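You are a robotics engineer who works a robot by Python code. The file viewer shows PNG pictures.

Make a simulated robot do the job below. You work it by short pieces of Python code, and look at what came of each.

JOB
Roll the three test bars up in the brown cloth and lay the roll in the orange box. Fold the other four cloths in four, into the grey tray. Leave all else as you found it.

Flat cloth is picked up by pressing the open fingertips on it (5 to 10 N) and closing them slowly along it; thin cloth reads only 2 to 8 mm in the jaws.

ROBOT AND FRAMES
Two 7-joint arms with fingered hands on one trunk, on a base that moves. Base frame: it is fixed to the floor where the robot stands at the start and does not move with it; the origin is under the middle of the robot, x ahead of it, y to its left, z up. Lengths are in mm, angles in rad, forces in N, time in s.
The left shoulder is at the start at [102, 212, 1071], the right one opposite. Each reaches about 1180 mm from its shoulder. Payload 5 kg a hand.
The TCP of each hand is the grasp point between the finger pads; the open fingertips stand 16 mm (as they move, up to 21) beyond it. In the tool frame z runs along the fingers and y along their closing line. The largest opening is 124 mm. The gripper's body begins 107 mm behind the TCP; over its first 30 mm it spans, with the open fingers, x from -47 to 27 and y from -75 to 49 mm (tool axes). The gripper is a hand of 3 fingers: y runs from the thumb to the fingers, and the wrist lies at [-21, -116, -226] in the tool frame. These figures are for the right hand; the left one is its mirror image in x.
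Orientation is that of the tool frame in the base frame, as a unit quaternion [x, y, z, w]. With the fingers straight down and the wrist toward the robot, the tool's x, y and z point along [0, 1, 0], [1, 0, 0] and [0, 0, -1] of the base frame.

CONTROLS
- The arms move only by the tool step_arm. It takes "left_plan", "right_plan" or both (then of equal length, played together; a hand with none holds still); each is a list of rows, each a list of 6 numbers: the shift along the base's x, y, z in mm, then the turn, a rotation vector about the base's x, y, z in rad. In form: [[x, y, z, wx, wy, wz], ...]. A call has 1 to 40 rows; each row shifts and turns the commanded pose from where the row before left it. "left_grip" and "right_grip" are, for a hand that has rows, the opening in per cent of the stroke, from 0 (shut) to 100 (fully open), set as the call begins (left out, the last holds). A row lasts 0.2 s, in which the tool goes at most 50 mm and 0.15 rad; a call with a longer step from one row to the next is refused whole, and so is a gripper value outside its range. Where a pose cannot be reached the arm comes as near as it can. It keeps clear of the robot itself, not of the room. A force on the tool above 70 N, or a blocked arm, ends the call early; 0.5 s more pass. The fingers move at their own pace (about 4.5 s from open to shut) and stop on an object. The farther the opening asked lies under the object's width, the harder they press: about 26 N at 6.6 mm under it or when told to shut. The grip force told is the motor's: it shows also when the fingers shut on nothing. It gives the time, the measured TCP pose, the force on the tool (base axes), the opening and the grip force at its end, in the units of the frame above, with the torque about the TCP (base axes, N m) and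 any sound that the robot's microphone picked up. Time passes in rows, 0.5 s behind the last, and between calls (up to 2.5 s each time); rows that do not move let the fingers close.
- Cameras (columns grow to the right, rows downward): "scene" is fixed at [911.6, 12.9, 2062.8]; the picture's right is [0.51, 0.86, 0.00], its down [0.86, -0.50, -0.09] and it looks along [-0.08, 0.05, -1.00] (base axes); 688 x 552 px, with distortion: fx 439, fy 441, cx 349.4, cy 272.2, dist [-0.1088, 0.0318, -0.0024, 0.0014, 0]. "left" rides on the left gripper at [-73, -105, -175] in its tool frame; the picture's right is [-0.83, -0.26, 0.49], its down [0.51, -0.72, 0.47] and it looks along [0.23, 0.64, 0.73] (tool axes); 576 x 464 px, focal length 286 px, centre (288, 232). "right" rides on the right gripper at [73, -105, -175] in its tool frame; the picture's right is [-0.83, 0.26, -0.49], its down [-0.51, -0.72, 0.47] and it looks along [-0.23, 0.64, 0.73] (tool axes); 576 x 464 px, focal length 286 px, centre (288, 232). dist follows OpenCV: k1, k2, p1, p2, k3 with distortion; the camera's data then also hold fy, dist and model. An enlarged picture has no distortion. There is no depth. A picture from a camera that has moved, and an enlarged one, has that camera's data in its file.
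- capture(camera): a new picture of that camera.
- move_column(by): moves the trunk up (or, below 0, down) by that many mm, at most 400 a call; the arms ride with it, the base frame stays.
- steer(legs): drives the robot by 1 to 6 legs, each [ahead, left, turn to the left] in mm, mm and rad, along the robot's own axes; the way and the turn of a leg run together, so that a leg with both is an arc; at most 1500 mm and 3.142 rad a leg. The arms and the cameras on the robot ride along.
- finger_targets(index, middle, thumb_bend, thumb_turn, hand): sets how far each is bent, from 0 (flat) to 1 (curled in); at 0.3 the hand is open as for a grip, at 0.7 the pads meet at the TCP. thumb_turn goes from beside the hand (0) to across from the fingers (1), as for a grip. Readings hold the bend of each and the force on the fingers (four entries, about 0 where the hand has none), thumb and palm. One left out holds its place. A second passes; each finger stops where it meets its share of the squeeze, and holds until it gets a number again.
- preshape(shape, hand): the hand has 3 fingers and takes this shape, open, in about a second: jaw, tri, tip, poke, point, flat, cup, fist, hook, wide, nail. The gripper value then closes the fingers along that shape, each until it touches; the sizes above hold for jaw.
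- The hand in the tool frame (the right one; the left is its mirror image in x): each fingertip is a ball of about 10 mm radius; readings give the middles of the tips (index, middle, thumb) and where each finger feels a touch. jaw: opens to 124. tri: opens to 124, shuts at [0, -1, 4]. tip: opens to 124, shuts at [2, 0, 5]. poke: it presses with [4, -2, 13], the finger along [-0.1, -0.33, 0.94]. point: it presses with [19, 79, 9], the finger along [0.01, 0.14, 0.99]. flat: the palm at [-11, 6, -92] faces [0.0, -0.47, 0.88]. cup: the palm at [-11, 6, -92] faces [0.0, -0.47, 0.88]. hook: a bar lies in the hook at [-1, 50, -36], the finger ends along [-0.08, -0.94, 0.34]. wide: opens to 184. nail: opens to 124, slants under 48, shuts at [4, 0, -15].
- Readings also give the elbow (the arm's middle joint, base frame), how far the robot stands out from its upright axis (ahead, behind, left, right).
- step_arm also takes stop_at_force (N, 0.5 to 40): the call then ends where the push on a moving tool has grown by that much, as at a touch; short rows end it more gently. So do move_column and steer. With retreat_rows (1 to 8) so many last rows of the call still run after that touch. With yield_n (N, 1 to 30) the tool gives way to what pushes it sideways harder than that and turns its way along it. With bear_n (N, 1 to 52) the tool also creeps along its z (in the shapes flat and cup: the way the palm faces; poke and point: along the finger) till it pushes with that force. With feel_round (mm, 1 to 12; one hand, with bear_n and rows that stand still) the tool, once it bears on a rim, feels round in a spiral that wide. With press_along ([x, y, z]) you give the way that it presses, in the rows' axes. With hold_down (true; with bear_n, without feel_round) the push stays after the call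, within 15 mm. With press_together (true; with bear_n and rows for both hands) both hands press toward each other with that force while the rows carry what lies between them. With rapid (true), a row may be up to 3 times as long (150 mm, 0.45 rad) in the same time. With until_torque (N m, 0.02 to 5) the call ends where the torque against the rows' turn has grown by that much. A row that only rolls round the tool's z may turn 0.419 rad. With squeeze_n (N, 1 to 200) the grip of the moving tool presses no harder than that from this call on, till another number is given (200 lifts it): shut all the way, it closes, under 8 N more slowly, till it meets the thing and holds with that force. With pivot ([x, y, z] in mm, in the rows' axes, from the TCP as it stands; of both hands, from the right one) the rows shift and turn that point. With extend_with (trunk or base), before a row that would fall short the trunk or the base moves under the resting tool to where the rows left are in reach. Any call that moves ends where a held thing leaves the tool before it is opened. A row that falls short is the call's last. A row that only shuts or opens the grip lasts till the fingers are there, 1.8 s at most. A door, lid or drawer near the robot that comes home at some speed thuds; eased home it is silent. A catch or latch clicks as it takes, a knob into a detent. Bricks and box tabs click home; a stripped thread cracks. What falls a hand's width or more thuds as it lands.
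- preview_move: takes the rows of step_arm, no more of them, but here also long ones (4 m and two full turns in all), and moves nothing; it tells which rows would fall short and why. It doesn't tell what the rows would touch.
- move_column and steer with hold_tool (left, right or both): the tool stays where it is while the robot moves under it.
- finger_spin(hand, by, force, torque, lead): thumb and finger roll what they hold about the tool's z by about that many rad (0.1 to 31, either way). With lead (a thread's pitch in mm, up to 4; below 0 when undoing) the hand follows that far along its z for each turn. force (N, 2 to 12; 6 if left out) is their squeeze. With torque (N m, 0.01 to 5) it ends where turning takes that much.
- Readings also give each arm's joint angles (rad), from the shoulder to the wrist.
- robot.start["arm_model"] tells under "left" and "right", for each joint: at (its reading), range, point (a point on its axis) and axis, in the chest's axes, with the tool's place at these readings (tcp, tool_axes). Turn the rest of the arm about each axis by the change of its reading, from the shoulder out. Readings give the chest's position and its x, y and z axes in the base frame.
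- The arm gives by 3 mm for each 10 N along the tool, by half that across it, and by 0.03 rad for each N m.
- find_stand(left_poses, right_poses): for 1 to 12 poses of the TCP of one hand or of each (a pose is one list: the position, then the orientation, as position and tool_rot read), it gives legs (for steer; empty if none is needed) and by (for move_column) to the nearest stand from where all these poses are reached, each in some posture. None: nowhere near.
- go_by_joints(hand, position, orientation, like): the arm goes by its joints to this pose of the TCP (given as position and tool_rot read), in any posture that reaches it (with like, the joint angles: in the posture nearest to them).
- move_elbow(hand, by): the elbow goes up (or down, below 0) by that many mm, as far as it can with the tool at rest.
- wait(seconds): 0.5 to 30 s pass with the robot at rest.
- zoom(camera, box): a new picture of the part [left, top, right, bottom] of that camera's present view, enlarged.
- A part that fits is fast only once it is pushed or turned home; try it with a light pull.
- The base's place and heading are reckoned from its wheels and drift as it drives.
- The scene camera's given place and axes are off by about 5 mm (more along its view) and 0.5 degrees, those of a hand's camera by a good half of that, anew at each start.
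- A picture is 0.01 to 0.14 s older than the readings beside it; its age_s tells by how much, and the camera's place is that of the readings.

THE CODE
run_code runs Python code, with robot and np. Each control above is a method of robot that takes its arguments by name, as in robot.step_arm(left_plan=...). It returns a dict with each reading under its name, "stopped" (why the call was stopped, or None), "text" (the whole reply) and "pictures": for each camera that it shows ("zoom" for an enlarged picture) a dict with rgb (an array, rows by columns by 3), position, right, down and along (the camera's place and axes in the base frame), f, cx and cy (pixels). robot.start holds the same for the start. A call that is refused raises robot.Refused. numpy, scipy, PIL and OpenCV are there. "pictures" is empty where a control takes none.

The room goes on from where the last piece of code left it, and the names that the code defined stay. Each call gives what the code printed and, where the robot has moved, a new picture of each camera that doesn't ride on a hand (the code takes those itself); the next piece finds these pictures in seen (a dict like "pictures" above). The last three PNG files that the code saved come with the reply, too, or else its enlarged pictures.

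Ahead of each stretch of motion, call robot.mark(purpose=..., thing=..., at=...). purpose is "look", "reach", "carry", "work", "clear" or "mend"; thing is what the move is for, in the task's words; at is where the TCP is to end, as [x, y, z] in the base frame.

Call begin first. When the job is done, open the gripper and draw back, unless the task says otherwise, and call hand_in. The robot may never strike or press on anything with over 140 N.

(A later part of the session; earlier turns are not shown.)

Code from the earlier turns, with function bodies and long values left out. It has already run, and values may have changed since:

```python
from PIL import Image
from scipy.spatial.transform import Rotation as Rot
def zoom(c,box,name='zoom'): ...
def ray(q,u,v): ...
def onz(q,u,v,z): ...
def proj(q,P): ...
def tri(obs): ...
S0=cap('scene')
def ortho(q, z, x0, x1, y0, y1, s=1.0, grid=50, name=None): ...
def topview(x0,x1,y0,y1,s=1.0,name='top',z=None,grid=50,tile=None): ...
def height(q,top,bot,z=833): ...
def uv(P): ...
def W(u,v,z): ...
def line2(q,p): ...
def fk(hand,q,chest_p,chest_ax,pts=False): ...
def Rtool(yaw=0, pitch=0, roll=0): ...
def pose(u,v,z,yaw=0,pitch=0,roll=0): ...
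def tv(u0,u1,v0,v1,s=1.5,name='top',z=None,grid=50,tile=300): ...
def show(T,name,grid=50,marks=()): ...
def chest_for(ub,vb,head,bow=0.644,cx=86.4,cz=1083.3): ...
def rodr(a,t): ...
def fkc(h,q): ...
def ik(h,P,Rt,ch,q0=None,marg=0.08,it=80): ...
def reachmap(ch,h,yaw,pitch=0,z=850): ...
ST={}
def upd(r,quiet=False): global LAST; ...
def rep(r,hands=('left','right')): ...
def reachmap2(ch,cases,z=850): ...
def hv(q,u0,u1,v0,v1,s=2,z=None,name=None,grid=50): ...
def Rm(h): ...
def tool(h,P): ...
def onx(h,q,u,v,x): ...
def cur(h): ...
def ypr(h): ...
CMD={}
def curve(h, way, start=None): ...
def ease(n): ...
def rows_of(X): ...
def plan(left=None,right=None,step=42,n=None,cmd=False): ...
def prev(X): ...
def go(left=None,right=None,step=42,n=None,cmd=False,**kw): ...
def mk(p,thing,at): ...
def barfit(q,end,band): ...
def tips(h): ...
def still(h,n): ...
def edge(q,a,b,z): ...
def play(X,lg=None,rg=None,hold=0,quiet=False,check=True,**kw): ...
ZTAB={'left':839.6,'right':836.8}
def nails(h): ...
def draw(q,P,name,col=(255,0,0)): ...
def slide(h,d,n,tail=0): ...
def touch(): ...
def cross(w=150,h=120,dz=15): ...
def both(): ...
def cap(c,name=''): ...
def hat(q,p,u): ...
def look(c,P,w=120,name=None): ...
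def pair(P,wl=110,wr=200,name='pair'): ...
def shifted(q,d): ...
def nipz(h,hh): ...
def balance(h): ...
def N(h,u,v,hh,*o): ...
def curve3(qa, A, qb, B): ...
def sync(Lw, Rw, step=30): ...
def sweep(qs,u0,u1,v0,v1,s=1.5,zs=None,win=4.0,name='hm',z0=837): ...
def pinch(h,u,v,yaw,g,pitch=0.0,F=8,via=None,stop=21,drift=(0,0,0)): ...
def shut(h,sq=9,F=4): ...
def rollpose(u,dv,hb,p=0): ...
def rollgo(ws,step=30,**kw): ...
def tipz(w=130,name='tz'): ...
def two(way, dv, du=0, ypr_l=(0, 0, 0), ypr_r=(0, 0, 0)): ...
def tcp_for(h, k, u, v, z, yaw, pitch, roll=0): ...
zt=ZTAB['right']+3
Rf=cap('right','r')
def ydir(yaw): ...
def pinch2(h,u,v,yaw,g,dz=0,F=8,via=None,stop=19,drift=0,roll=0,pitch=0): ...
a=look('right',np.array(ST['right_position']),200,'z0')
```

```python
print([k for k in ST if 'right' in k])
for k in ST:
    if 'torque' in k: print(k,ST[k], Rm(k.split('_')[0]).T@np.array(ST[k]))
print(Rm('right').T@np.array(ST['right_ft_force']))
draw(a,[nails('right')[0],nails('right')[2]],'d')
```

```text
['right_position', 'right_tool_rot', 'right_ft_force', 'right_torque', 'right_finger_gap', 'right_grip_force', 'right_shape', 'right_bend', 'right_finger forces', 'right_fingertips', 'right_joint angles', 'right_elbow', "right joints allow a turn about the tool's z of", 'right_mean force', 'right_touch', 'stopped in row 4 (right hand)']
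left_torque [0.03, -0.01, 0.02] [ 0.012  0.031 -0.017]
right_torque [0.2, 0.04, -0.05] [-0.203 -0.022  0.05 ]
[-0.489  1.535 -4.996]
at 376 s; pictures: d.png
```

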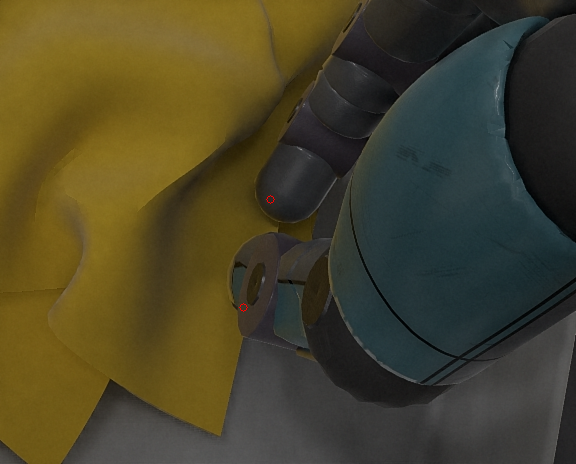

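```python
BASE={}
def tare(h): BASE[h]=(np.array(ST[h+'_ft_force']),np.array(ST[h+'_torque']))
def cop(h):
    F=Rm(h).T@(np.array(ST[h+'_ft_force'])-BASE[h][0]);Tq=Rm(h).T@(np.array(ST[h+'_torque'])-BASE[h][1])*1000
    y=(Tq[0]+16*F[1])/F[2] if abs(F[2])>1.5 else None
    x=(16*F[0]-Tq[1])/F[2] if abs(F[2])>1.5 else None
    print('  ',h,'Ftool',F.round(1),'centre x,y',None if y is None else (round(x,1),round(y,1)),'z',cur(h)[0][2].round(1));return y
z0=cur('right')[0][2]
go(right=[(910,-316,z0+7,1.7,0.03,0),(909,-322,z0+8,1.7,0.07,0)],n=3,rg=33,hold=1);tare('right')
go(right=[(909,-322,z0-1,1.7,0.07,0)],n=2,quiet=True)
play({'right':still('right',2)},bear_n=8,press_along=[0,0,-1]);cop('right')
```

```text
t 377.4 stopped None
  right uvz [ 908.5 -324.3  863. ] F [ 0.3 -0.8 -0.4] gap 33.2 gf 0.1 ff [0.1, 0.0, 0.0, 0.1, 0.0, 0.1] elb [ 512. -493. 1146.]
t 378.8 stopped None
  right uvz [ 908.8 -322.9  859. ] F [-0.  -1.8  7.3] gap 34.0 gf 0.2 ff [0.0, 0.1, 0.1, 0.0, 6.5, 0.0] elb [ 511. -493. 1144.]
   right Ftool [ 0.4 -0.5 -7.8] centre x,y (np.float64(-1.6), np.float64(-31.5)) z 859.0
at 379 s; pictures: scene
```

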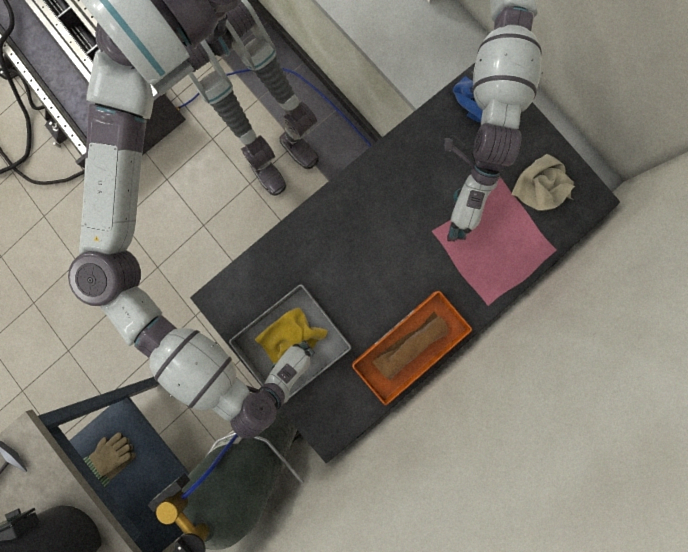

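```python
CMD['right']=np.r_[cur('right')[0]-[0,0,2.2],ypr('right')]
play({'right':slide('right',[0,0,-1,0,-0.035,0],2)},bear_n=8,press_along=[0,0,-1],quiet=True);y=cop('right');print(ypr('right'))
if abs(y)<24:
    CMD['right']=np.r_[cur('right')[0]-[0,0,2.2],ypr('right')]
    play({'right':slide('right',list(9*ydir(1.7)),4,1)},bear_n=8,squeeze_n=9,press_along=[0,0,-1],rg=16);cop('right')
a=look('right',np.array(ST['right_position']),200,'z0')
```

```text
right Ftool [-0.4 -0.2 -7.2] centre x,y (np.float64(5.4), np.float64(0.4)) z 858.3
[ 1.701  0.032 -0.005]
t 381.2 stopped None
  right uvz [ 908.4 -312.7  856.3] F [1.4 0.4 7. ] gap 17.6 gf 8.5 ff [0.1, 0.1, 0.0, 0.0, 0.0, 0.1] elb [ 511. -494. 1144.]
   right Ftool [-1.3  1.2 -7.4] centre x,y (np.float64(0.3), np.float64(5.1)) z 856.3
at 381 s; pictures: scene, z0.png
```

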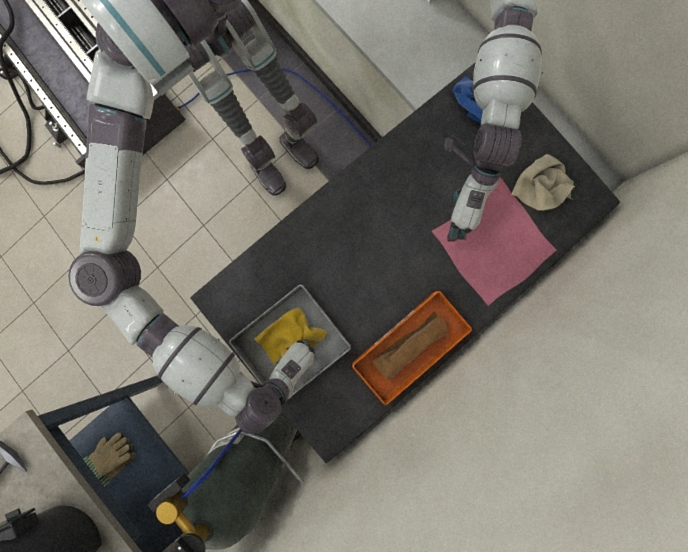

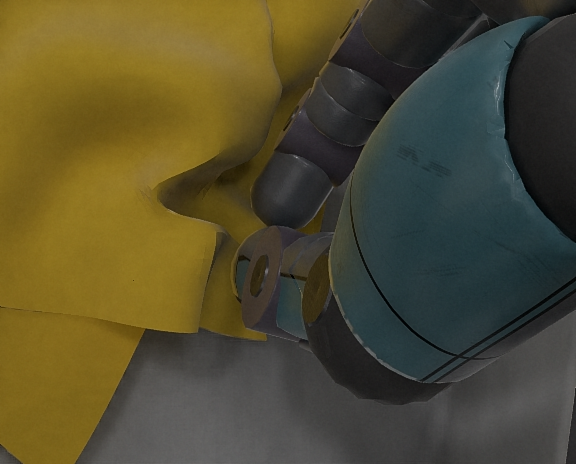

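```python
CMD['right']=np.r_[cur('right')[0]-[0,0,1.5],ypr('right')]
play({'right':slide('right',list(4*ydir(1.7)),3,3)},bear_n=4,squeeze_n=9,rg=0,press_along=[0,0,-1]);print(ST['right_fingertips'])
a=look('right',np.array(ST['right_position']),200,'z0')
```

```text
t 382.8 stopped None
  right uvz [ 907.3 -310.   857.4] F [ 0.4 -2.1  4. ] gap 9.2 gf 9.2 ff [0.0, 0.0, 0.1, 0.0, 0.0, 0.0] elb [ 510. -494. 1144.]
[[4.2, 7.9, 2.6], [-11.4, -3.6, -71.2], [0.5, -10.1, 1.6]]
at 383 s; pictures: scene, z0.png
```

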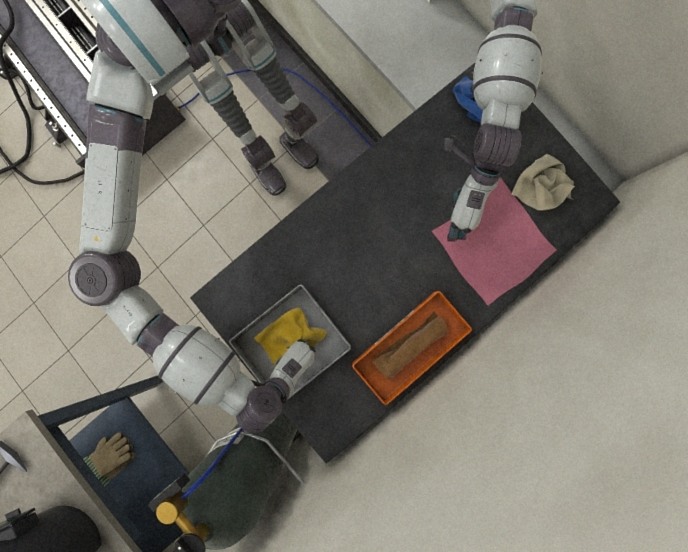

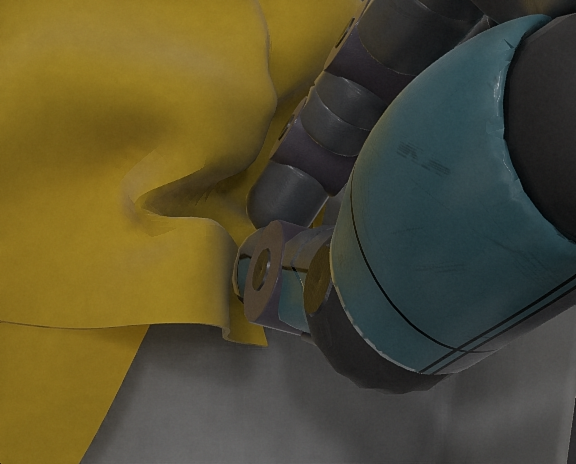

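```python
mk('mend','yellow cloth, lift it out to fold it again',(860,-60,1240))
X=plan([(880,215,975,-1.0,0.4,0),(815,170,1000,-1.25,0.85,0)],
       [(900,-310,930,1.65,0.05,0),(875,-310,1100,1.45,0.3,0),(865,-270,1260,1.3,0.55,0),(860,-120,1270,1.2,0.65,0),(860,-60,1240,1.2,0.65,0)],step=34)
print(len(X['left']))
play(X,lg=45,hold=2)
Lf,Rf=both();zoom('scene',[260,180,440,324],'s')
```

```text
22
t 384.2 stopped stopped in row 3 (right hand): the held thing left the tool; the commanded pose is now the measured one
  left uvz [900.4 215.3 950.1] F [ 0.5 -0.5 -0.6] gap 45.1 gf 0.2 ff [0.1, 0.1, 0.0, 0.0, 0.0, 0.1] elb [ 509.  664. 1180.]
  right uvz [ 901.  -309.4  921.3] F [ 0.3 -0.7 -0.1] gap 0.0 gf 8.4 ff [0.0, 0.0, 0.1, 0.0, 0.0, 0.0] elb [ 497. -510. 1168.]
  >> ['stopped in row 3 (right hand): the held thing left the tool; the commanded pose is now the measured one']
at 384 s; pictures: scene, both.png, s.png
```

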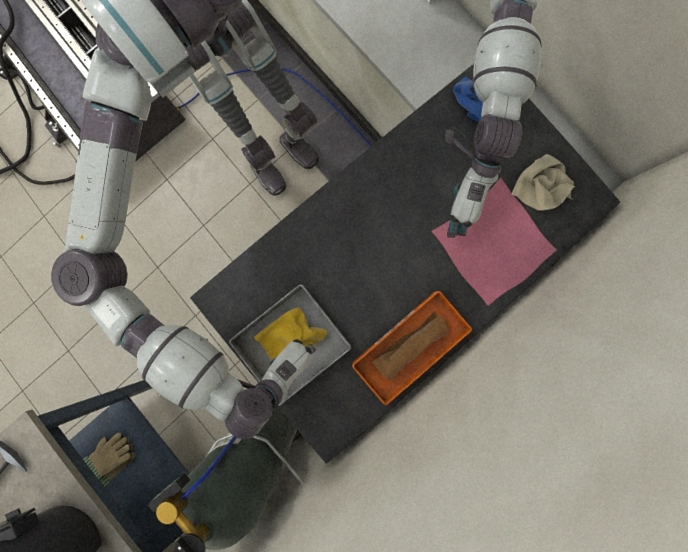

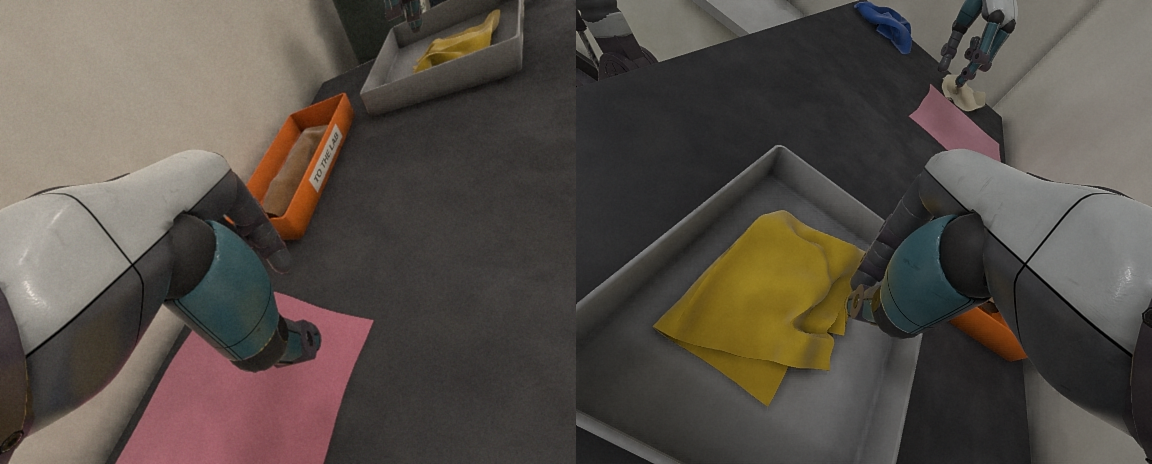

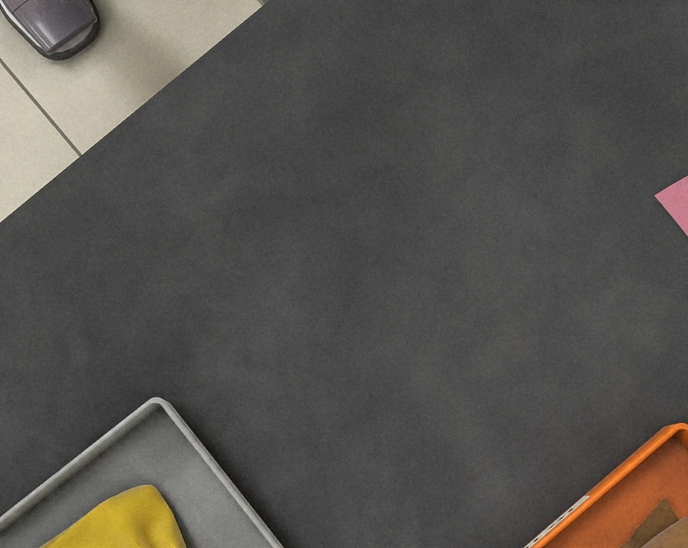

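```python
print({k:ST[k] for k in ST if not k.startswith('left') and not k.startswith('right')})
def P7(u,v,z,yaw,pitch,roll): return [float(x) for x in np.r_[W(u,v,z),Rot.from_matrix(Rtool(yaw,pitch,roll)).as_quat()]]
for toe,pit in[(0.45,1.2),(0.7,1.2),(0.9,1.1)]:
    for vc in(20,84):
        r=robot.find_stand(left_poses=[P7(567,vc+55,841,-toe,pit,0)],right_poses=[P7(567,vc-55,838,toe,pit,0)])
        print(toe,pit,vc,r['text'])
zoom('scene',[130,0,420,232],'s')
```

```text
{'stopped': 'stopped in row 3 (right hand): the held thing left the tool; the commanded pose is now the measured one', 'time': 384.2, 'trunk travel left (down, up)': [-456.0, 108.0], 'robot x, y, heading': [131.1, 108.7, 0.177], 'stands out': [830.0, 260.0, 670.0, 680.0], 'chest position': [184.6, 113.5, 1271.6], 'chest axes': [[0.8917, 0.1567, -0.4246], [-0.1731, 0.9849, 0.0001], [0.4182, 0.0734, 0.9054]], 'arm_model': {'left': {'at': [1.21405, 1.18508, -0.01065, 2.05687, 1.19311, -1.67237, 0.45815], 'range': [[-1.15192, 2.96706], [-0.40143, 2.56563], [-2.56563, 2.56563], [0.03491, 2.51327], [-2.86234, 2.86234], [-2.00713, 2.00713], [-3.00197, 3.00197]], 'point': [[20.0, 127.9, 0.0], [20.0, 211.7, 0.0], [70.6, 344.7, -18.9], [201.5, 654.8, -29.3], [240.2, 622.5, 107.5], [285.9, 491.5, 373.8], [338.7, 491.3, 358.3]], 'axis': [[0.0, -1.0, 0.0], [0.3492, 0.0, 0.937], [-0.3525, -0.9266, 0.1314], [0.8645, -0.3761, -0.3335], [-0.1522, 0.4363, -0.8868], [-0.1265, -0.8985, -0.4204], [-0.9597, 0.0036, 0.281]], 'slides': [False, False, False, False, False, False, False], 'tcp': [513.4, 469.1, 262.2], 'tool_axes': [[0.0024, 1.0, -0.0046], [0.802, 0.0008, 0.5974], [0.5974, -0.0052, -0.802]]}, 'right': {'at': [1.49941, 1.2994, -0.2817, 1.83993, 1.30132, -1.58476, 0.33318], 'range': [[-1.15192, 2.96706], [-0.40143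, 2.56563], [-2.56563, 2.56563], [0.03491, 2.51327], [-2.86234, 2.86234], [-2.00713, 2.00713], [-3.00197, 3.00197]], 'point': [[20.0, -128.0, 0.0], [20.0, -211.7, 0.0], [58.4, -350.0, -2.8], [160.0, -669.9, 24.6], [208.1, -656.2, 161.5], [284.0, -557.8, 434.8], [336.8, -557.7, 419.3]], 'axis': [[0.0, -1.0, 0.0], [-0.0714, 0.0, -0.9974], [0.2674, -0.9634, -0.0191], [-0.9032, -0.2575, 0.3434], [0.2526, 0.328, 0.9103], [0.094, -0.9447, 0.3143], [0.9594, 0.0016, -0.2822]], 'slides': [False, False, False, False, False, False, False], 'tcp': [511.4, -536.1, 322.9], 'tool_axes': [[-0.0018, 1.0, -0.0006], [0.8027, 0.0018, 0.5964], [0.5964, 0.0006, -0.8027]]}}, 'stopped in row 1 (left hand)': "the force on the tool changed by as much as was asked; the commanded pose now lies on the row's line, as far along as the tool got", 'stopped in row 4 (right hand)': "the force on the tool changed by as much as was asked; the commanded pose now lies on the row's line, as far along as the tool got", 'stopped in row 3 (right hand)': 'the held thing left the tool; the commanded pose is now the measured one'}
0.45 1.2 20 legs: []
by: 0.0
0.45 1.2 84 legs: []
by: 0.0
0.7 1.2 20 legs: []
by: 0.0
0.7 1.2 84 legs: []
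by: 0.0
0.9 1.1 20 legs: []
by: 0.0
0.9 1.1 84 legs: []
by: 0.0
at 384 s; pictures: scene, s.png
```

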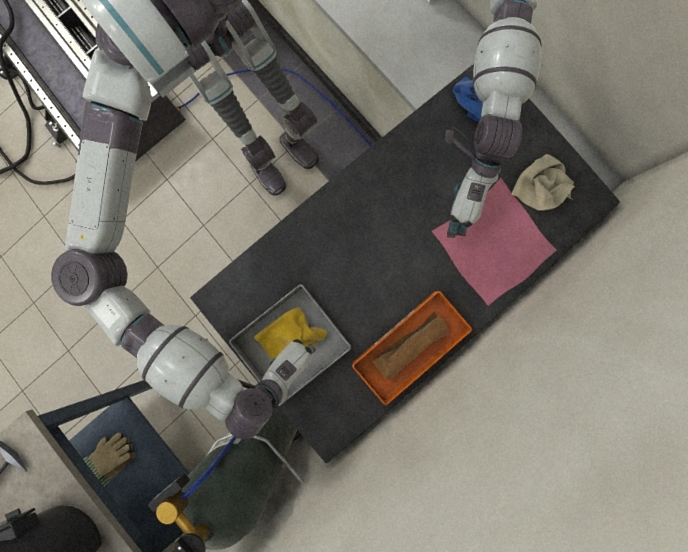

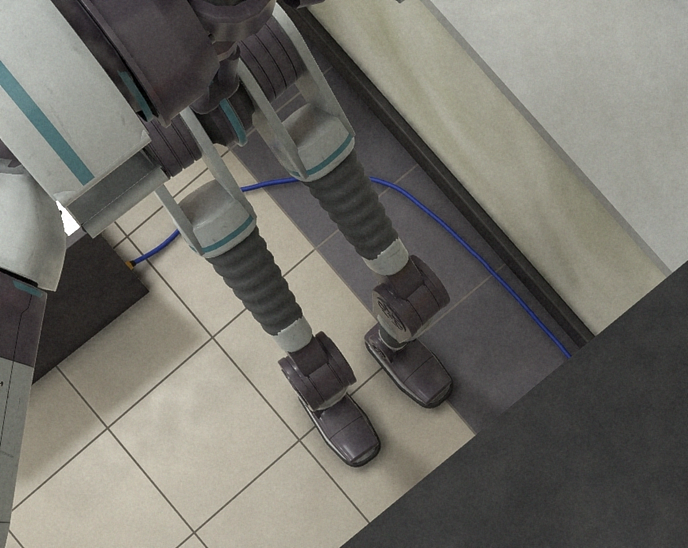

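```python
def RT(pitch,toe):
    # pitch about v after toeing in about the closing axis -> (yaw,pitch,roll)
    return (0,pitch,toe)
def chain(Lw,Rw,n=30):
    X=sync(Lw,Rw,step=1e9) if False else None
    a={}
    for h,ws in(('left',Lw),('right',Rw)):
        K=[np.r_[cur(h)[0],ypr(h)]]+[np.array(w,float) for w in ws];S=[K[0]]
        for p,q in zip(K[:-1],K[1:]): S+=[(p+q)/2,q]
        a[h+'_plan']=rows_of(np.array(S))
    return robot.preview_move(**a)['text']
for t,p in((0.45,1.25),(0.45,1.0),(0.6,1.2)):
    vc=20
    Lw=[(700,vc+80,960,0,0.5,-t),(560,vc+60,900,0,p,-t),(540,vc+55,841,0,p,-t),(567,vc+55,841,0,p,-t)]
    Rw=[(700,vc-80,960,0,0.5,t),(560,vc-60,900,0,p,t),(540,vc-55,841,0,p,t),(567,vc-55,841,0,p,t)]
    print(t,p,chain(Lw,Rw))
t=0.45
Lw=[(700,75,1000,0,0.7,-t),(780,0,1160,0,0.5,-t),(810,-257,1160,0,0.4,-t),(810,-257,1100,0,0.3,-t),(940,-257,990,0,0.1,-t),(880,-257,950,0,0.3,-t),(815,-257,875,0,0.45,-t)]
Rw=[(w[0],w[1]-110,w[2],0,w[4],t) for w in Lw]
print(chain(Lw,Rw))
```

```text
0.45 1.25 left hand would fall short: row 2, 3, 4 (row 2: joint 4 at its end (1 is at the shoulder); short by 6.0 mm and 0.017 rad; another posture of the arm reaches the last pose; with extend_with the robot looks for a place from which the rows are in reach)
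right hand would fall short: row 2, 3, 4, 5 (row 2: joint 4 at its end (1 is at the shoulder); short by 9.0 mm and 0.035 rad; another posture of the arm reaches the last pose; with extend_with the robot looks for a place from which the rows are in reach)
left fingertips at the last pose, as now bent (base frame): [[559.0, 171.0, 871.0], [495.0, 200.0, 851.0], [538.0, 169.0, 808.0]]
right fingertips at the last pose, as now bent (base frame): [[568.0, 69.0, 848.0], [526.0, 21.0, 851.0], [564.0, 65.0, 832.0]]
0.45 1.0 left hand would fall short: row 2, 3, 4, 5, 6 (row 2: joint 4 at its end (1 is at the shoulder); short by 6.0 mm and 0.017 rad; another posture of the arm reaches the last pose; with extend_with the robot looks for a place from which the rows are in reach)
right hand would fall short: row 2, 3, 4, 5, 6, 7 (row 2: joint 4 at its end (1 is at the shoulder); short by 9.0 mm and 0.035 rad; another posture of the arm reaches the last pose; with extend_with the robot looks for a place from which the rows are in reach)
left fingertips at the last pose, as now bent (base frame): [[566.0, 172.0, 866.0], [498.0, 200.0, 862.0], [530.0, 167.0, 811.0]]
right fingertips at the last pose, as now bent (base frame): [[570.0, 69.0, 847.0], [530.0, 22.0, 862.0], [562.0, 65.0, 832.0]]
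0.6 1.2 every row is in reach
left fingertips at the last pose, as now bent (base frame): [[560.0, 171.0, 870.0], [499.0, 207.0, 851.0], [536.0, 168.0, 809.0]]
right fingertips at the last pose, as now bent (base frame): [[568.0, 69.0, 848.0], [533.0, 16.0, 851.0], [563.0, 66.0, 832.0]]
left hand would fall short: row 2, 3 (row 2: joint 4 at its end (1 is at the shoulder); short by 22.0 mm and 0.07 rad; another posture of the arm reaches the last pose; with extend_with the robot looks for a place from which the rows are in reach)
right hand would fall short: row 2, 3, 4 (row 2: joint 4 at its end (1 is at the shoulder); short by 27.0 mm and 0.122 rad; another posture of the arm reaches the last pose; with extend_with the robot looks for a place from which the rows are in reach)
left fingertips at the last pose, as now bent (base frame): [[877.0, -110.0, 886.0], [816.0, -81.0, 915.0], [818.0, -119.0, 858.0]]
right fingertips at the last pose, as now bent (base frame): [[873.0, -215.0, 876.0], [848.0, -260.0, 914.0], [859.0, -220.0, 869.0]]
at 384 s; pictures: scene
```

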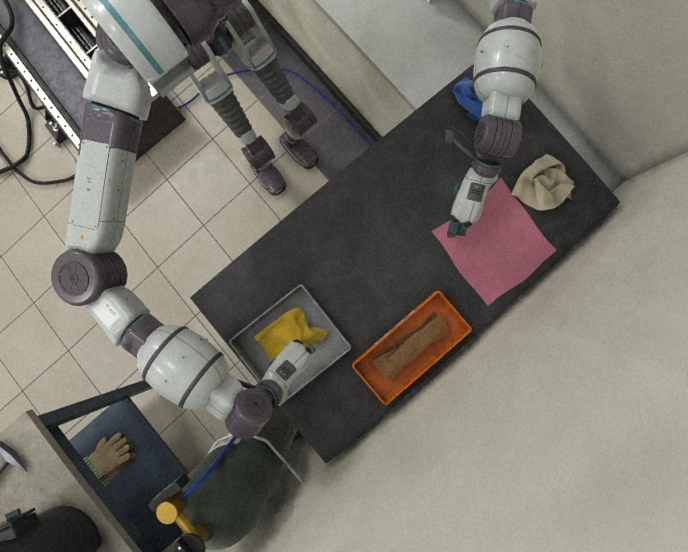

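```python
Rf=cap('right',None);A=hv(Rf,760,980,-440,-200,3,z=ZTAB['right']+6,name='hr',grid=25)
for px in[(100,180),(183,118),(60,60)]: print(uv(onz(S0,*px,0)).round())
for px in[(172,513),(215,480),(290,440)]: print([uv(onz(S0,*px,z)).round() for z in(800,1000,1200)])
```

```text
[-408. -676.    0.]
[-378. -157.    0.]
[-1095.  -466.     0.]
[array([1009., -911.,  800.]), array([ 992., -789., 1000.]), array([ 975., -668., 1200.])]
[array([1015., -748.,  800.]), array([ 997., -653., 1000.]), array([ 979., -557., 1200.])]
[array([1064., -506.,  800.]), array([1038., -449., 1000.]), array([1012., -391., 1200.])]
at 384 s; pictures: hr.png
```

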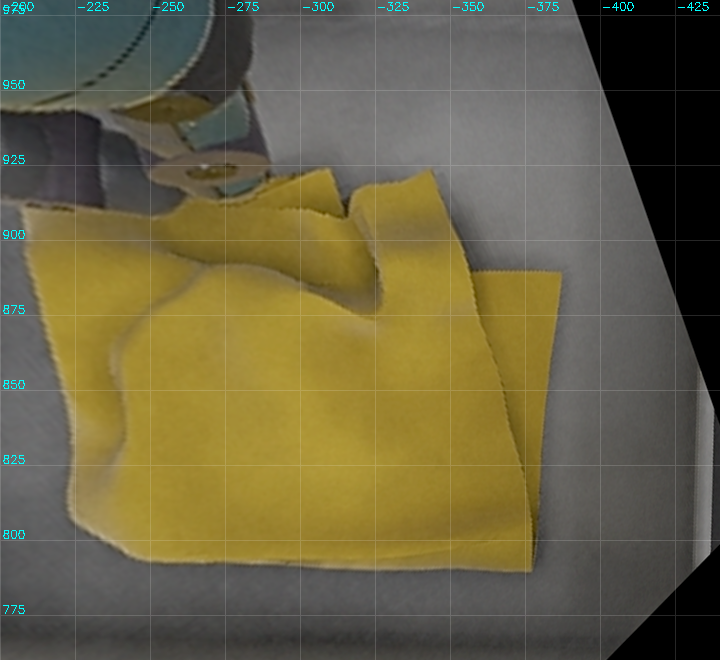

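```python
mk('mend','yellow cloth, pinch its top corner again',(909,-306,860))
def press(h,F=8,tol=18,k=0.0011,tries=2):
    # bear down; tip the hand till both nails carry load
    play({h:still(h,2)},bear_n=F,press_along=[0,0,-1],quiet=True);y=cop(h)
    for i in range(tries):
        CMD[h]=np.r_[cur(h)[0]-[0,0,0.28*F],ypr(h)]
        if y is None:
            play({h:still(h,2)},bear_n=F,press_along=[0,0,-1],quiet=True)
        elif abs(y)>tol:
            play({h:slide(h,[0,0,-0.5,0,k*y,0],2)},bear_n=F,press_along=[0,0,-1],quiet=True)
        else: break
        y=cop(h)
    CMD[h]=np.r_[cur(h)[0]-[0,0,0.28*F],ypr(h)];return y
go(right=[(909,-306,885,1.7,0.04,0)],step=24,rg=36,hold=2,quiet=True);tare('right')
go(right=[(909,-306,859,1.7,0.04,0)],step=20,quiet=True)
y=press('right')
a=look('right',np.array(ST['right_position']),200,'z0')
```

```text
right Ftool [-0.3 -0.1 -6.9] centre x,y (np.float64(2.4), np.float64(-0.6)) z 858.5
at 387 s; pictures: scene, z0.png
```

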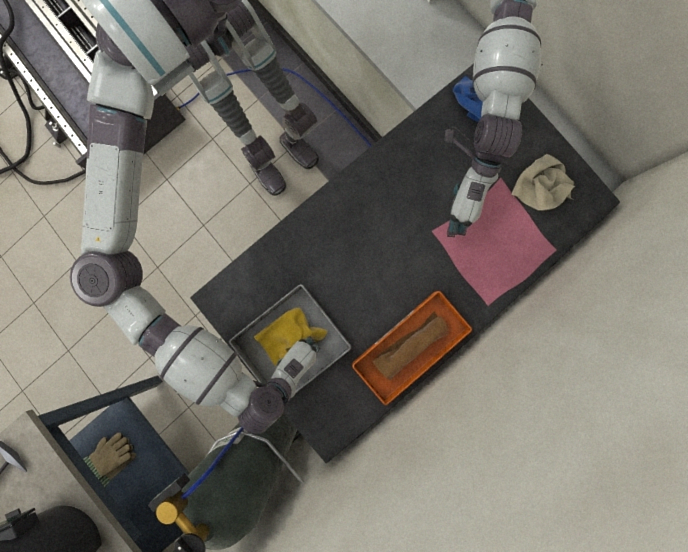

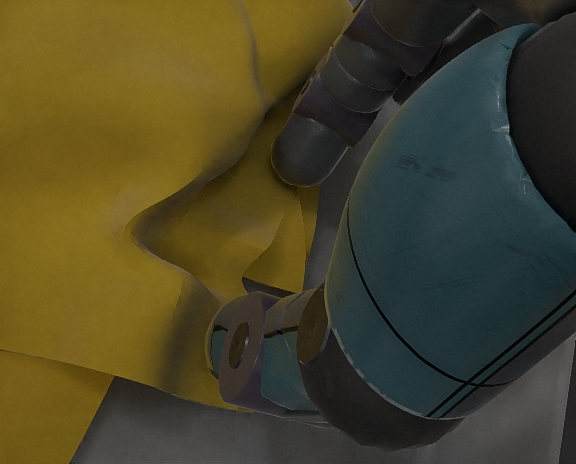

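```python
play({'right':slide('right',list(10*ydir(1.7)),5,1)},bear_n=7,squeeze_n=9,press_along=[0,0,-1],rg=16);cop('right')
a=look('right',np.array(ST['right_position']),200,'z0')
CMD['right']=np.r_[cur('right')[0]-[0,0,1.2],ypr('right')]
play({'right':slide('right',list(3*ydir(1.7)),3,3)},bear_n=4,squeeze_n=9,rg=0,press_along=[0,0,-1]);print(ST['right_fingertips'])
a=look('right',np.array(ST['right_position']),200,'z1')
```

```text
t 388.8 stopped None
  right uvz [ 907.9 -295.2  857.1] F [0.3 0.2 5.9] gap 15.4 gf 4.6 ff [0.1, 0.1, 0.0, 0.0, 0.0, 0.0] elb [ 514. -490. 1142.]
   right Ftool [-0.1  1.2 -5.9] centre x,y (np.float64(-1.3), np.float64(6.9)) z 857.1
t 390.7 stopped None
  right uvz [ 907.5 -294.2  857.5] F [ 0.6 -2.6  3.9] gap 8.1 gf 9.0 ff [0.1, 0.0, 0.0, 0.0, 0.0, 0.1] elb [ 514. -490. 1142.]
[[3.2, 8.7, 4.1], [-11.9, -1.9, -70.7], [1.5, -10.3, 2.4]]
at 391 s; pictures: scene, z0.png, z1.png
```

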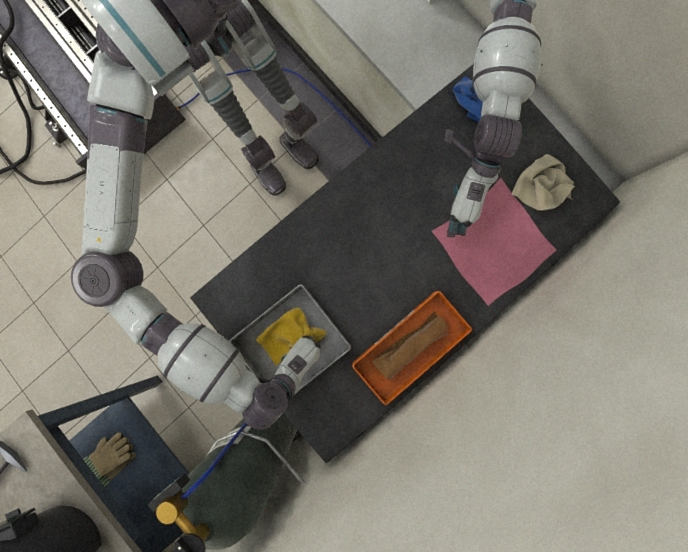

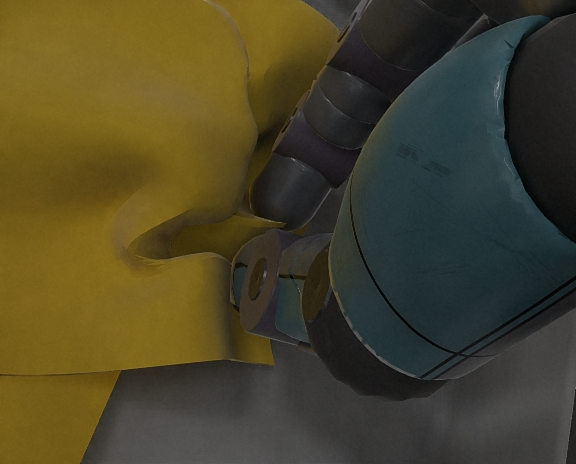

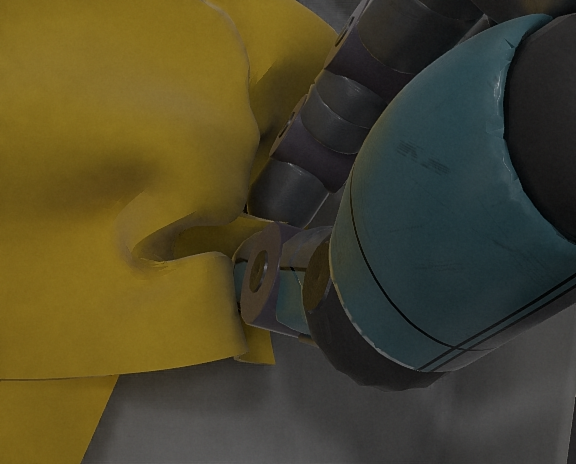

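```python
mk('mend','yellow cloth, lift it out to fold it again',(860,-60,1240))
X=plan([(880,215,975,-1.0,0.4,0),(815,170,1000,-1.25,0.85,0)],
       [(903,-294,875,1.7,0.04,0),(895,-298,930,1.65,0.05,0),(875,-310,1100,1.45,0.3,0),(865,-270,1260,1.3,0.55,0),(860,-120,1270,1.2,0.65,0),(860,-60,1240,1.2,0.65,0)],step=30)
print(len(X['left']))
play(X,hold=2)
Lf,Rf=both()
```

```text
24
t 395.8 stopped None
  left uvz [814.9 170.3 999.8] F [ 0.3 -0.4 -0.2] gap 45.1 gf 0.0 ff [0.0, 0.0, 0.0, 0.0, 0.0, 0.0] elb [ 405.  678. 1050.]
  right uvz [ 859.6  -58.5 1237.3] F [ 0.6 -1.4  0.2] gap 7.8 gf 9.1 ff [0.0, 0.1, 0.0, 0.0, 0.0, 0.0] elb [ 463. -542. 1222.]
at 396 s; pictures: scene, both.png
```

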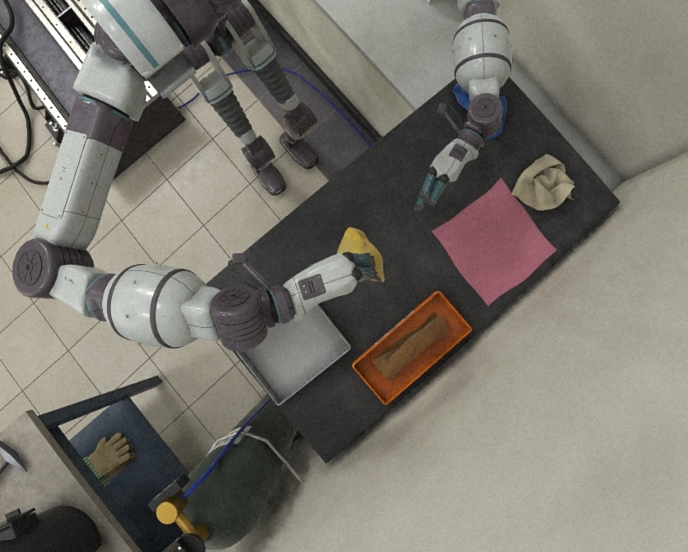

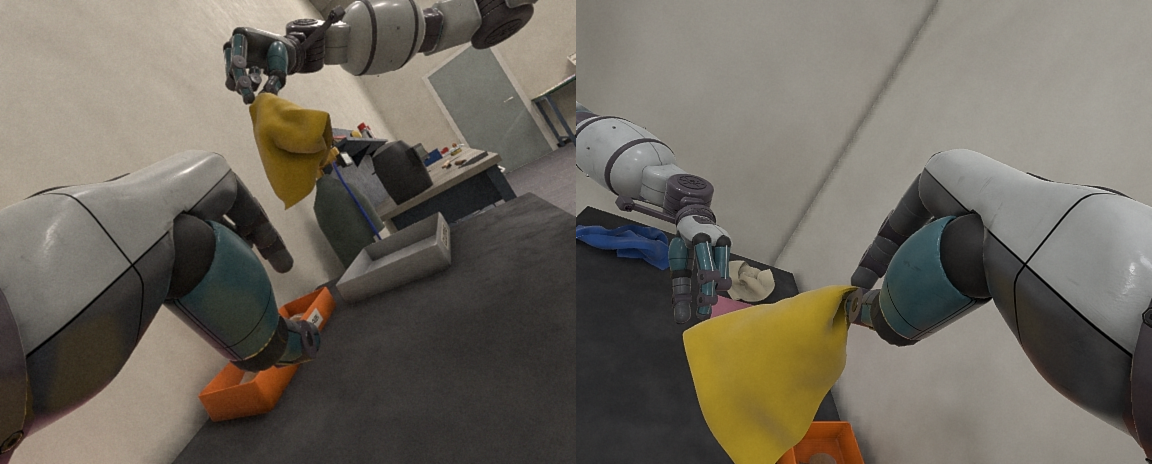

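```python
a=zoom('left',[195,70,375,215],None);b=zoom('right',[70,250,336,464],None)
Image.fromarray(np.hstack([a['rgb'],b['rgb']])).save('pair.png')
c=zoom('scene',[320,210,420,290],'s')
```

```text
at 398 s; pictures: pair.png, s.png
```

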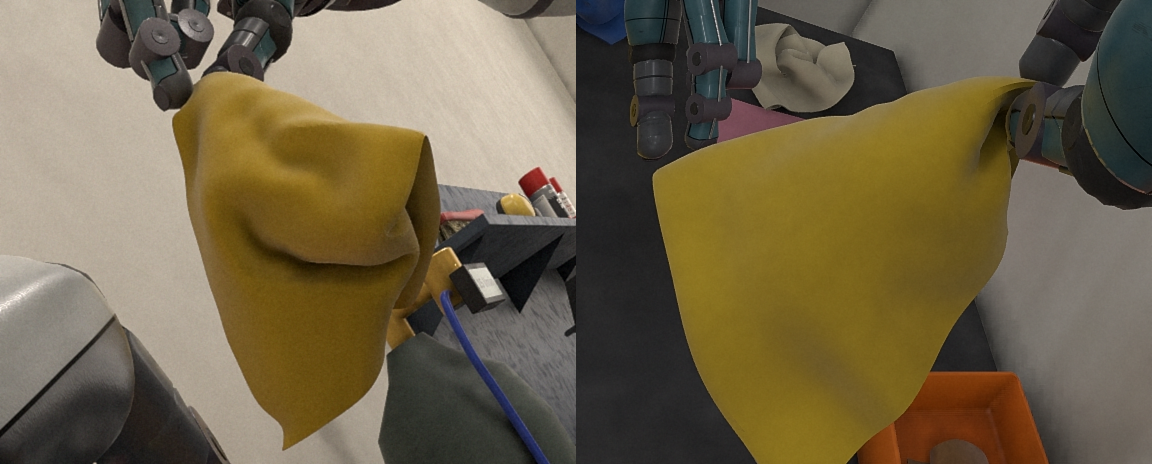

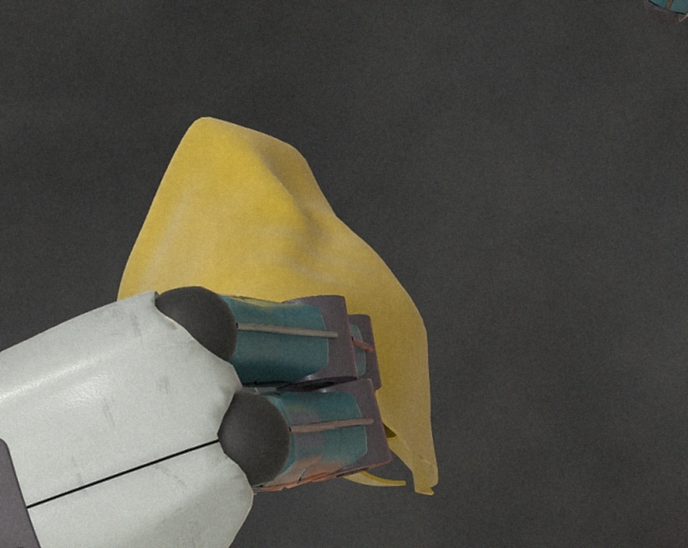

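```python
P,e=tri([(a,285,448),(c,432,490)]);print(uv(P).round(),e)
P2,e=tri([(a,428,135),(c,203,118),(b,80,178)]);print(uv(P2).round(),e)
P3,e=tri([(a,428,135),(b,80,178)]);print(uv(P3).round(),e)
a1=zoom('left',[255,160,325,216],None);a2=zoom('left',[300,100,360,180],None)
print(a1['rgb'].shape,a2['rgb'].shape)
Image.fromarray(a1['rgb']).save('a1.png');Image.fromarray(a2['rgb']).save('a2.png')
c1=zoom('scene',[362,258,396,286],'s')
```

```text
[ 897.  -38. 1066.] [3.2, 3.2]
[ 765.  -25. 1138.] [3.7, 5.0, 5.2]
[ 768.  -20. 1135.] [3.3, 3.3]
(464, 576, 3) (464, 576, 3)
at 398 s; pictures: a1.png, a2.png, s.png
```

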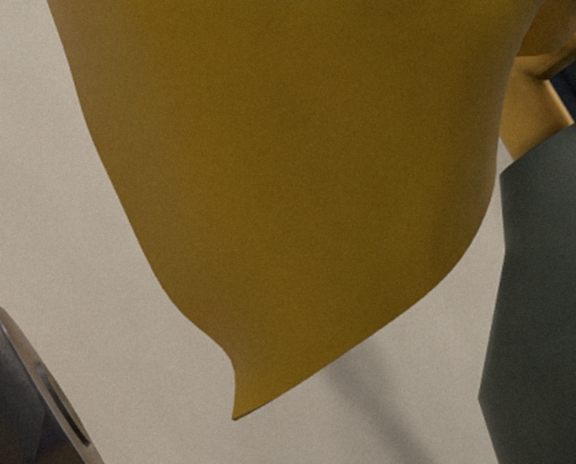

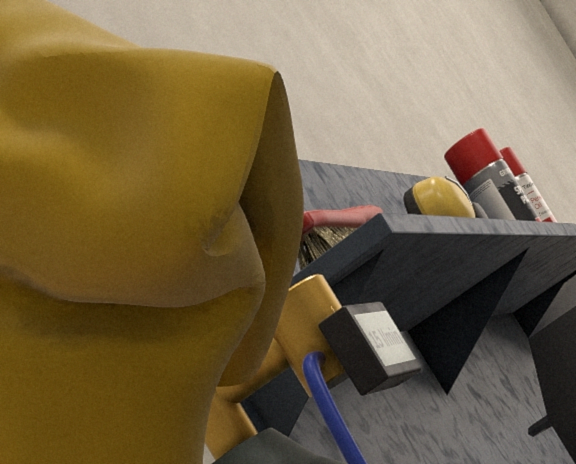

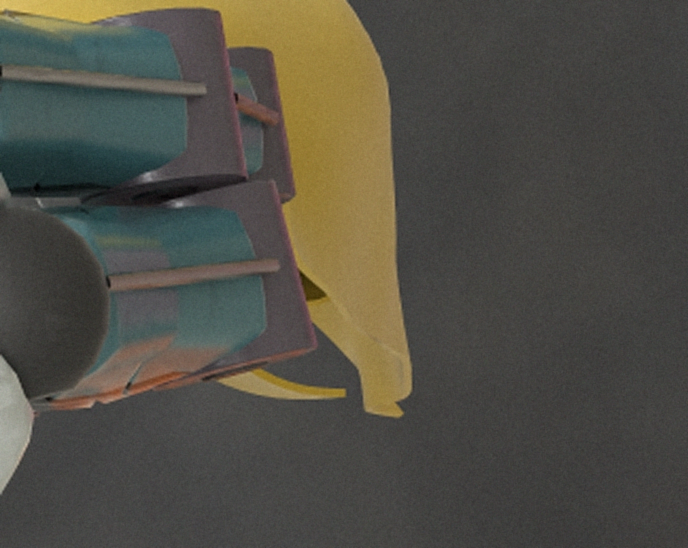

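```python
obs0=(a,285,448);LA=a
def fdir(o): return uv(Rtool(*o)[:,2])
o=(0.75,0,-1.57);T=np.array([897,-35,1082.]);pre=T-75*fdir(o)-np.array([0,0,12])
mk('mend','yellow cloth, take it by its lowest tip',T)
go([(805,110,1040,-0.1,0.45,-0.9),(*pre,*o)],step=42,lg=50,hold=1)
Lf,Rf=both()
b2=look('left',W(897,-35,1075),200,'z0')
```

```text
t 402.6 stopped None
  left uvz [ 846.3   20.1 1069.8] F [ 0.3 -0.2 -0.1] gap 49.1 gf 0.1 ff [0.0, 0.0, 0.0, 0.0, 0.0, 0.0] elb [ 587.  546. 1090.]
at 403 s; pictures: scene, both.png, z0.png
```

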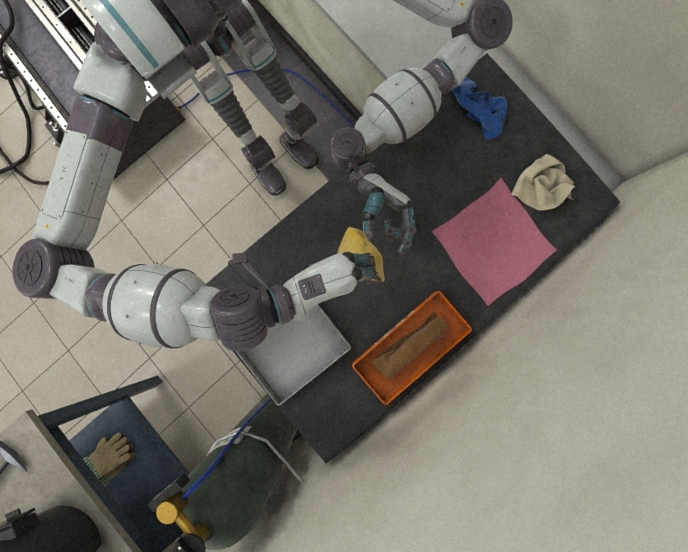

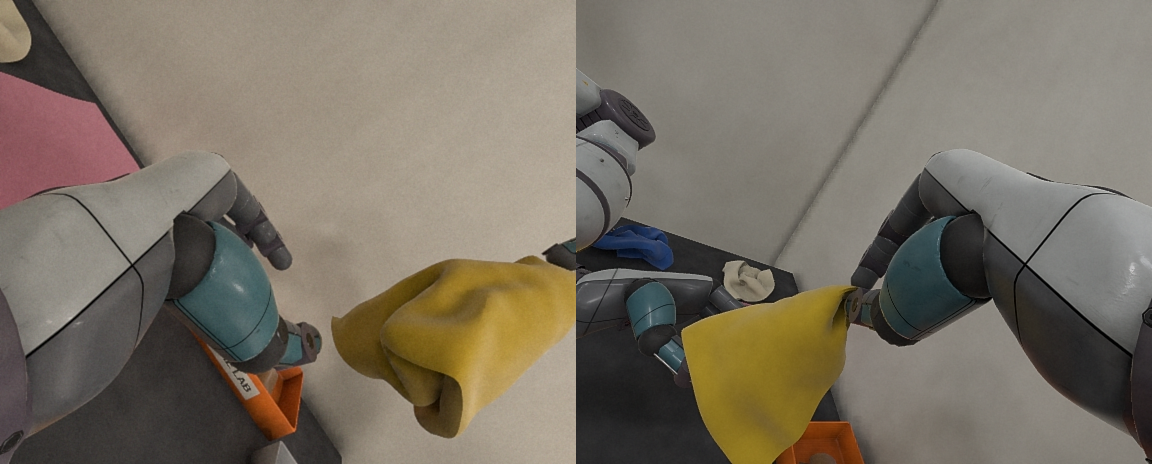

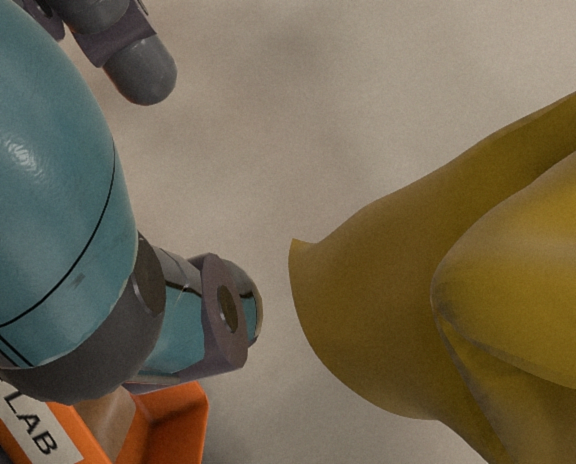

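```python
P,e=tri([obs0,(b2,293,239)]);print(uv(P).round(1),e)
def intool(h,P): return (Rm(h).T@(P-np.array(ST[h+'_position']))).round(1)
print(intool('left',P))
# fold edge: silhouette points of first view against second view
def cross_curves(qa,pa,qb,pb):
    pb=np.array(pb,float);pbb=np.concatenate([np.linspace(p,q,20) for p,q in zip(pb[:-1],pb[1:])])
    out=[]
    for p in pa:
        r=[tri([(qa,*p),(qb,*q)]) for q in pbb];k=int(np.argmin([x[1][0] for x in r]));out.append(r[k])
    return out
for Pq,e in cross_curves(LA,[(310,435),(340,415),(370,392),(384,365)],b2,[(293,239),(289,270),(300,325),(330,372),(380,405),(435,420)]): print(uv(Pq).round(),intool('left',Pq),e)
c=zoom('scene',[330,200,440,288],'s')
```

```text
[ 905.1  -42.2 1069.3] [3.5, 3.5]
[ 0.1  0.3 85.7]
[ 894.  -53. 1066.] [  3.8 -15.3  85.7] [0.1, 0.1]
[ 880.  -65. 1066.] [  3.  -33.6  85.7] [0.0, 0.0]
[ 861.  -62. 1070.] [ -0.4 -45.6  69.7] [2.9, 2.9]
[ 843.  -50. 1076.] [ -6.1 -50.7  49.1] [3.0, 3.0]
at 403 s; pictures: s.png
```

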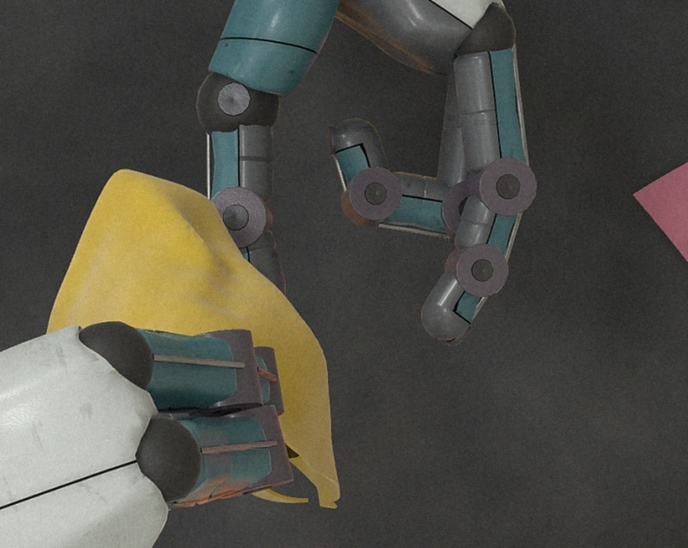

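```python
o=(-0.4,0,-1.57);T=np.array([895,-52,1082.])
go([(885,18,1074,0.15,0,-1.57),(*(T-50*fdir(o)),*o),(*T,*o)],step=40,lg=38)
b3=look('left',np.array(ST['left_position']),200,'z0');c=zoom('scene',[330,220,440,308],'s')
```

```text
t 405.9 stopped None
  left uvz [ 895.1  -52.5 1081.9] F [ 0.1 -0.3  0.2] gap 40.2 gf 0.1 ff [0.0, 0.0, 0.0, 0.0, 0.0, 0.0] elb [554. 497. 989.]
at 406 s; pictures: scene, z0.png, s.png
```

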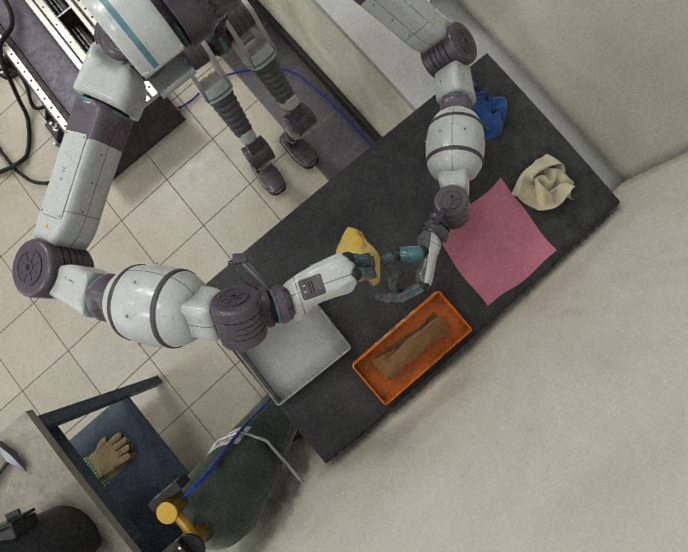

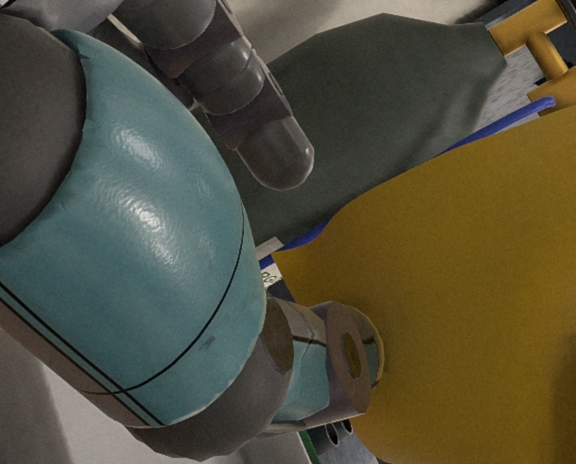

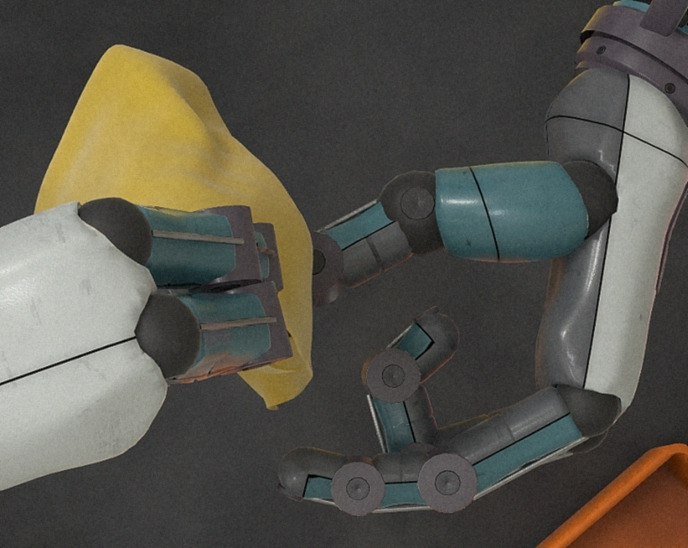

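```python
o=(-0.8,0,-1.57)
go([(908,-65,1083,*o)],step=30,hold=1)
b3=look('left',np.array(ST['left_position']),200,'z0');c=zoom('scene',[330,220,440,308],'s')
```

```text
t 408.0 stopped None
  left uvz [ 907.9  -65.3 1083.2] F [-0.2 -0.6  0.3] gap 40.2 gf 0.1 ff [0.0, 0.0, 0.0, 0.1, 0.0, 0.0] elb [ 613.  406. 1017.]
at 408 s; pictures: scene, z0.png, s.png
```

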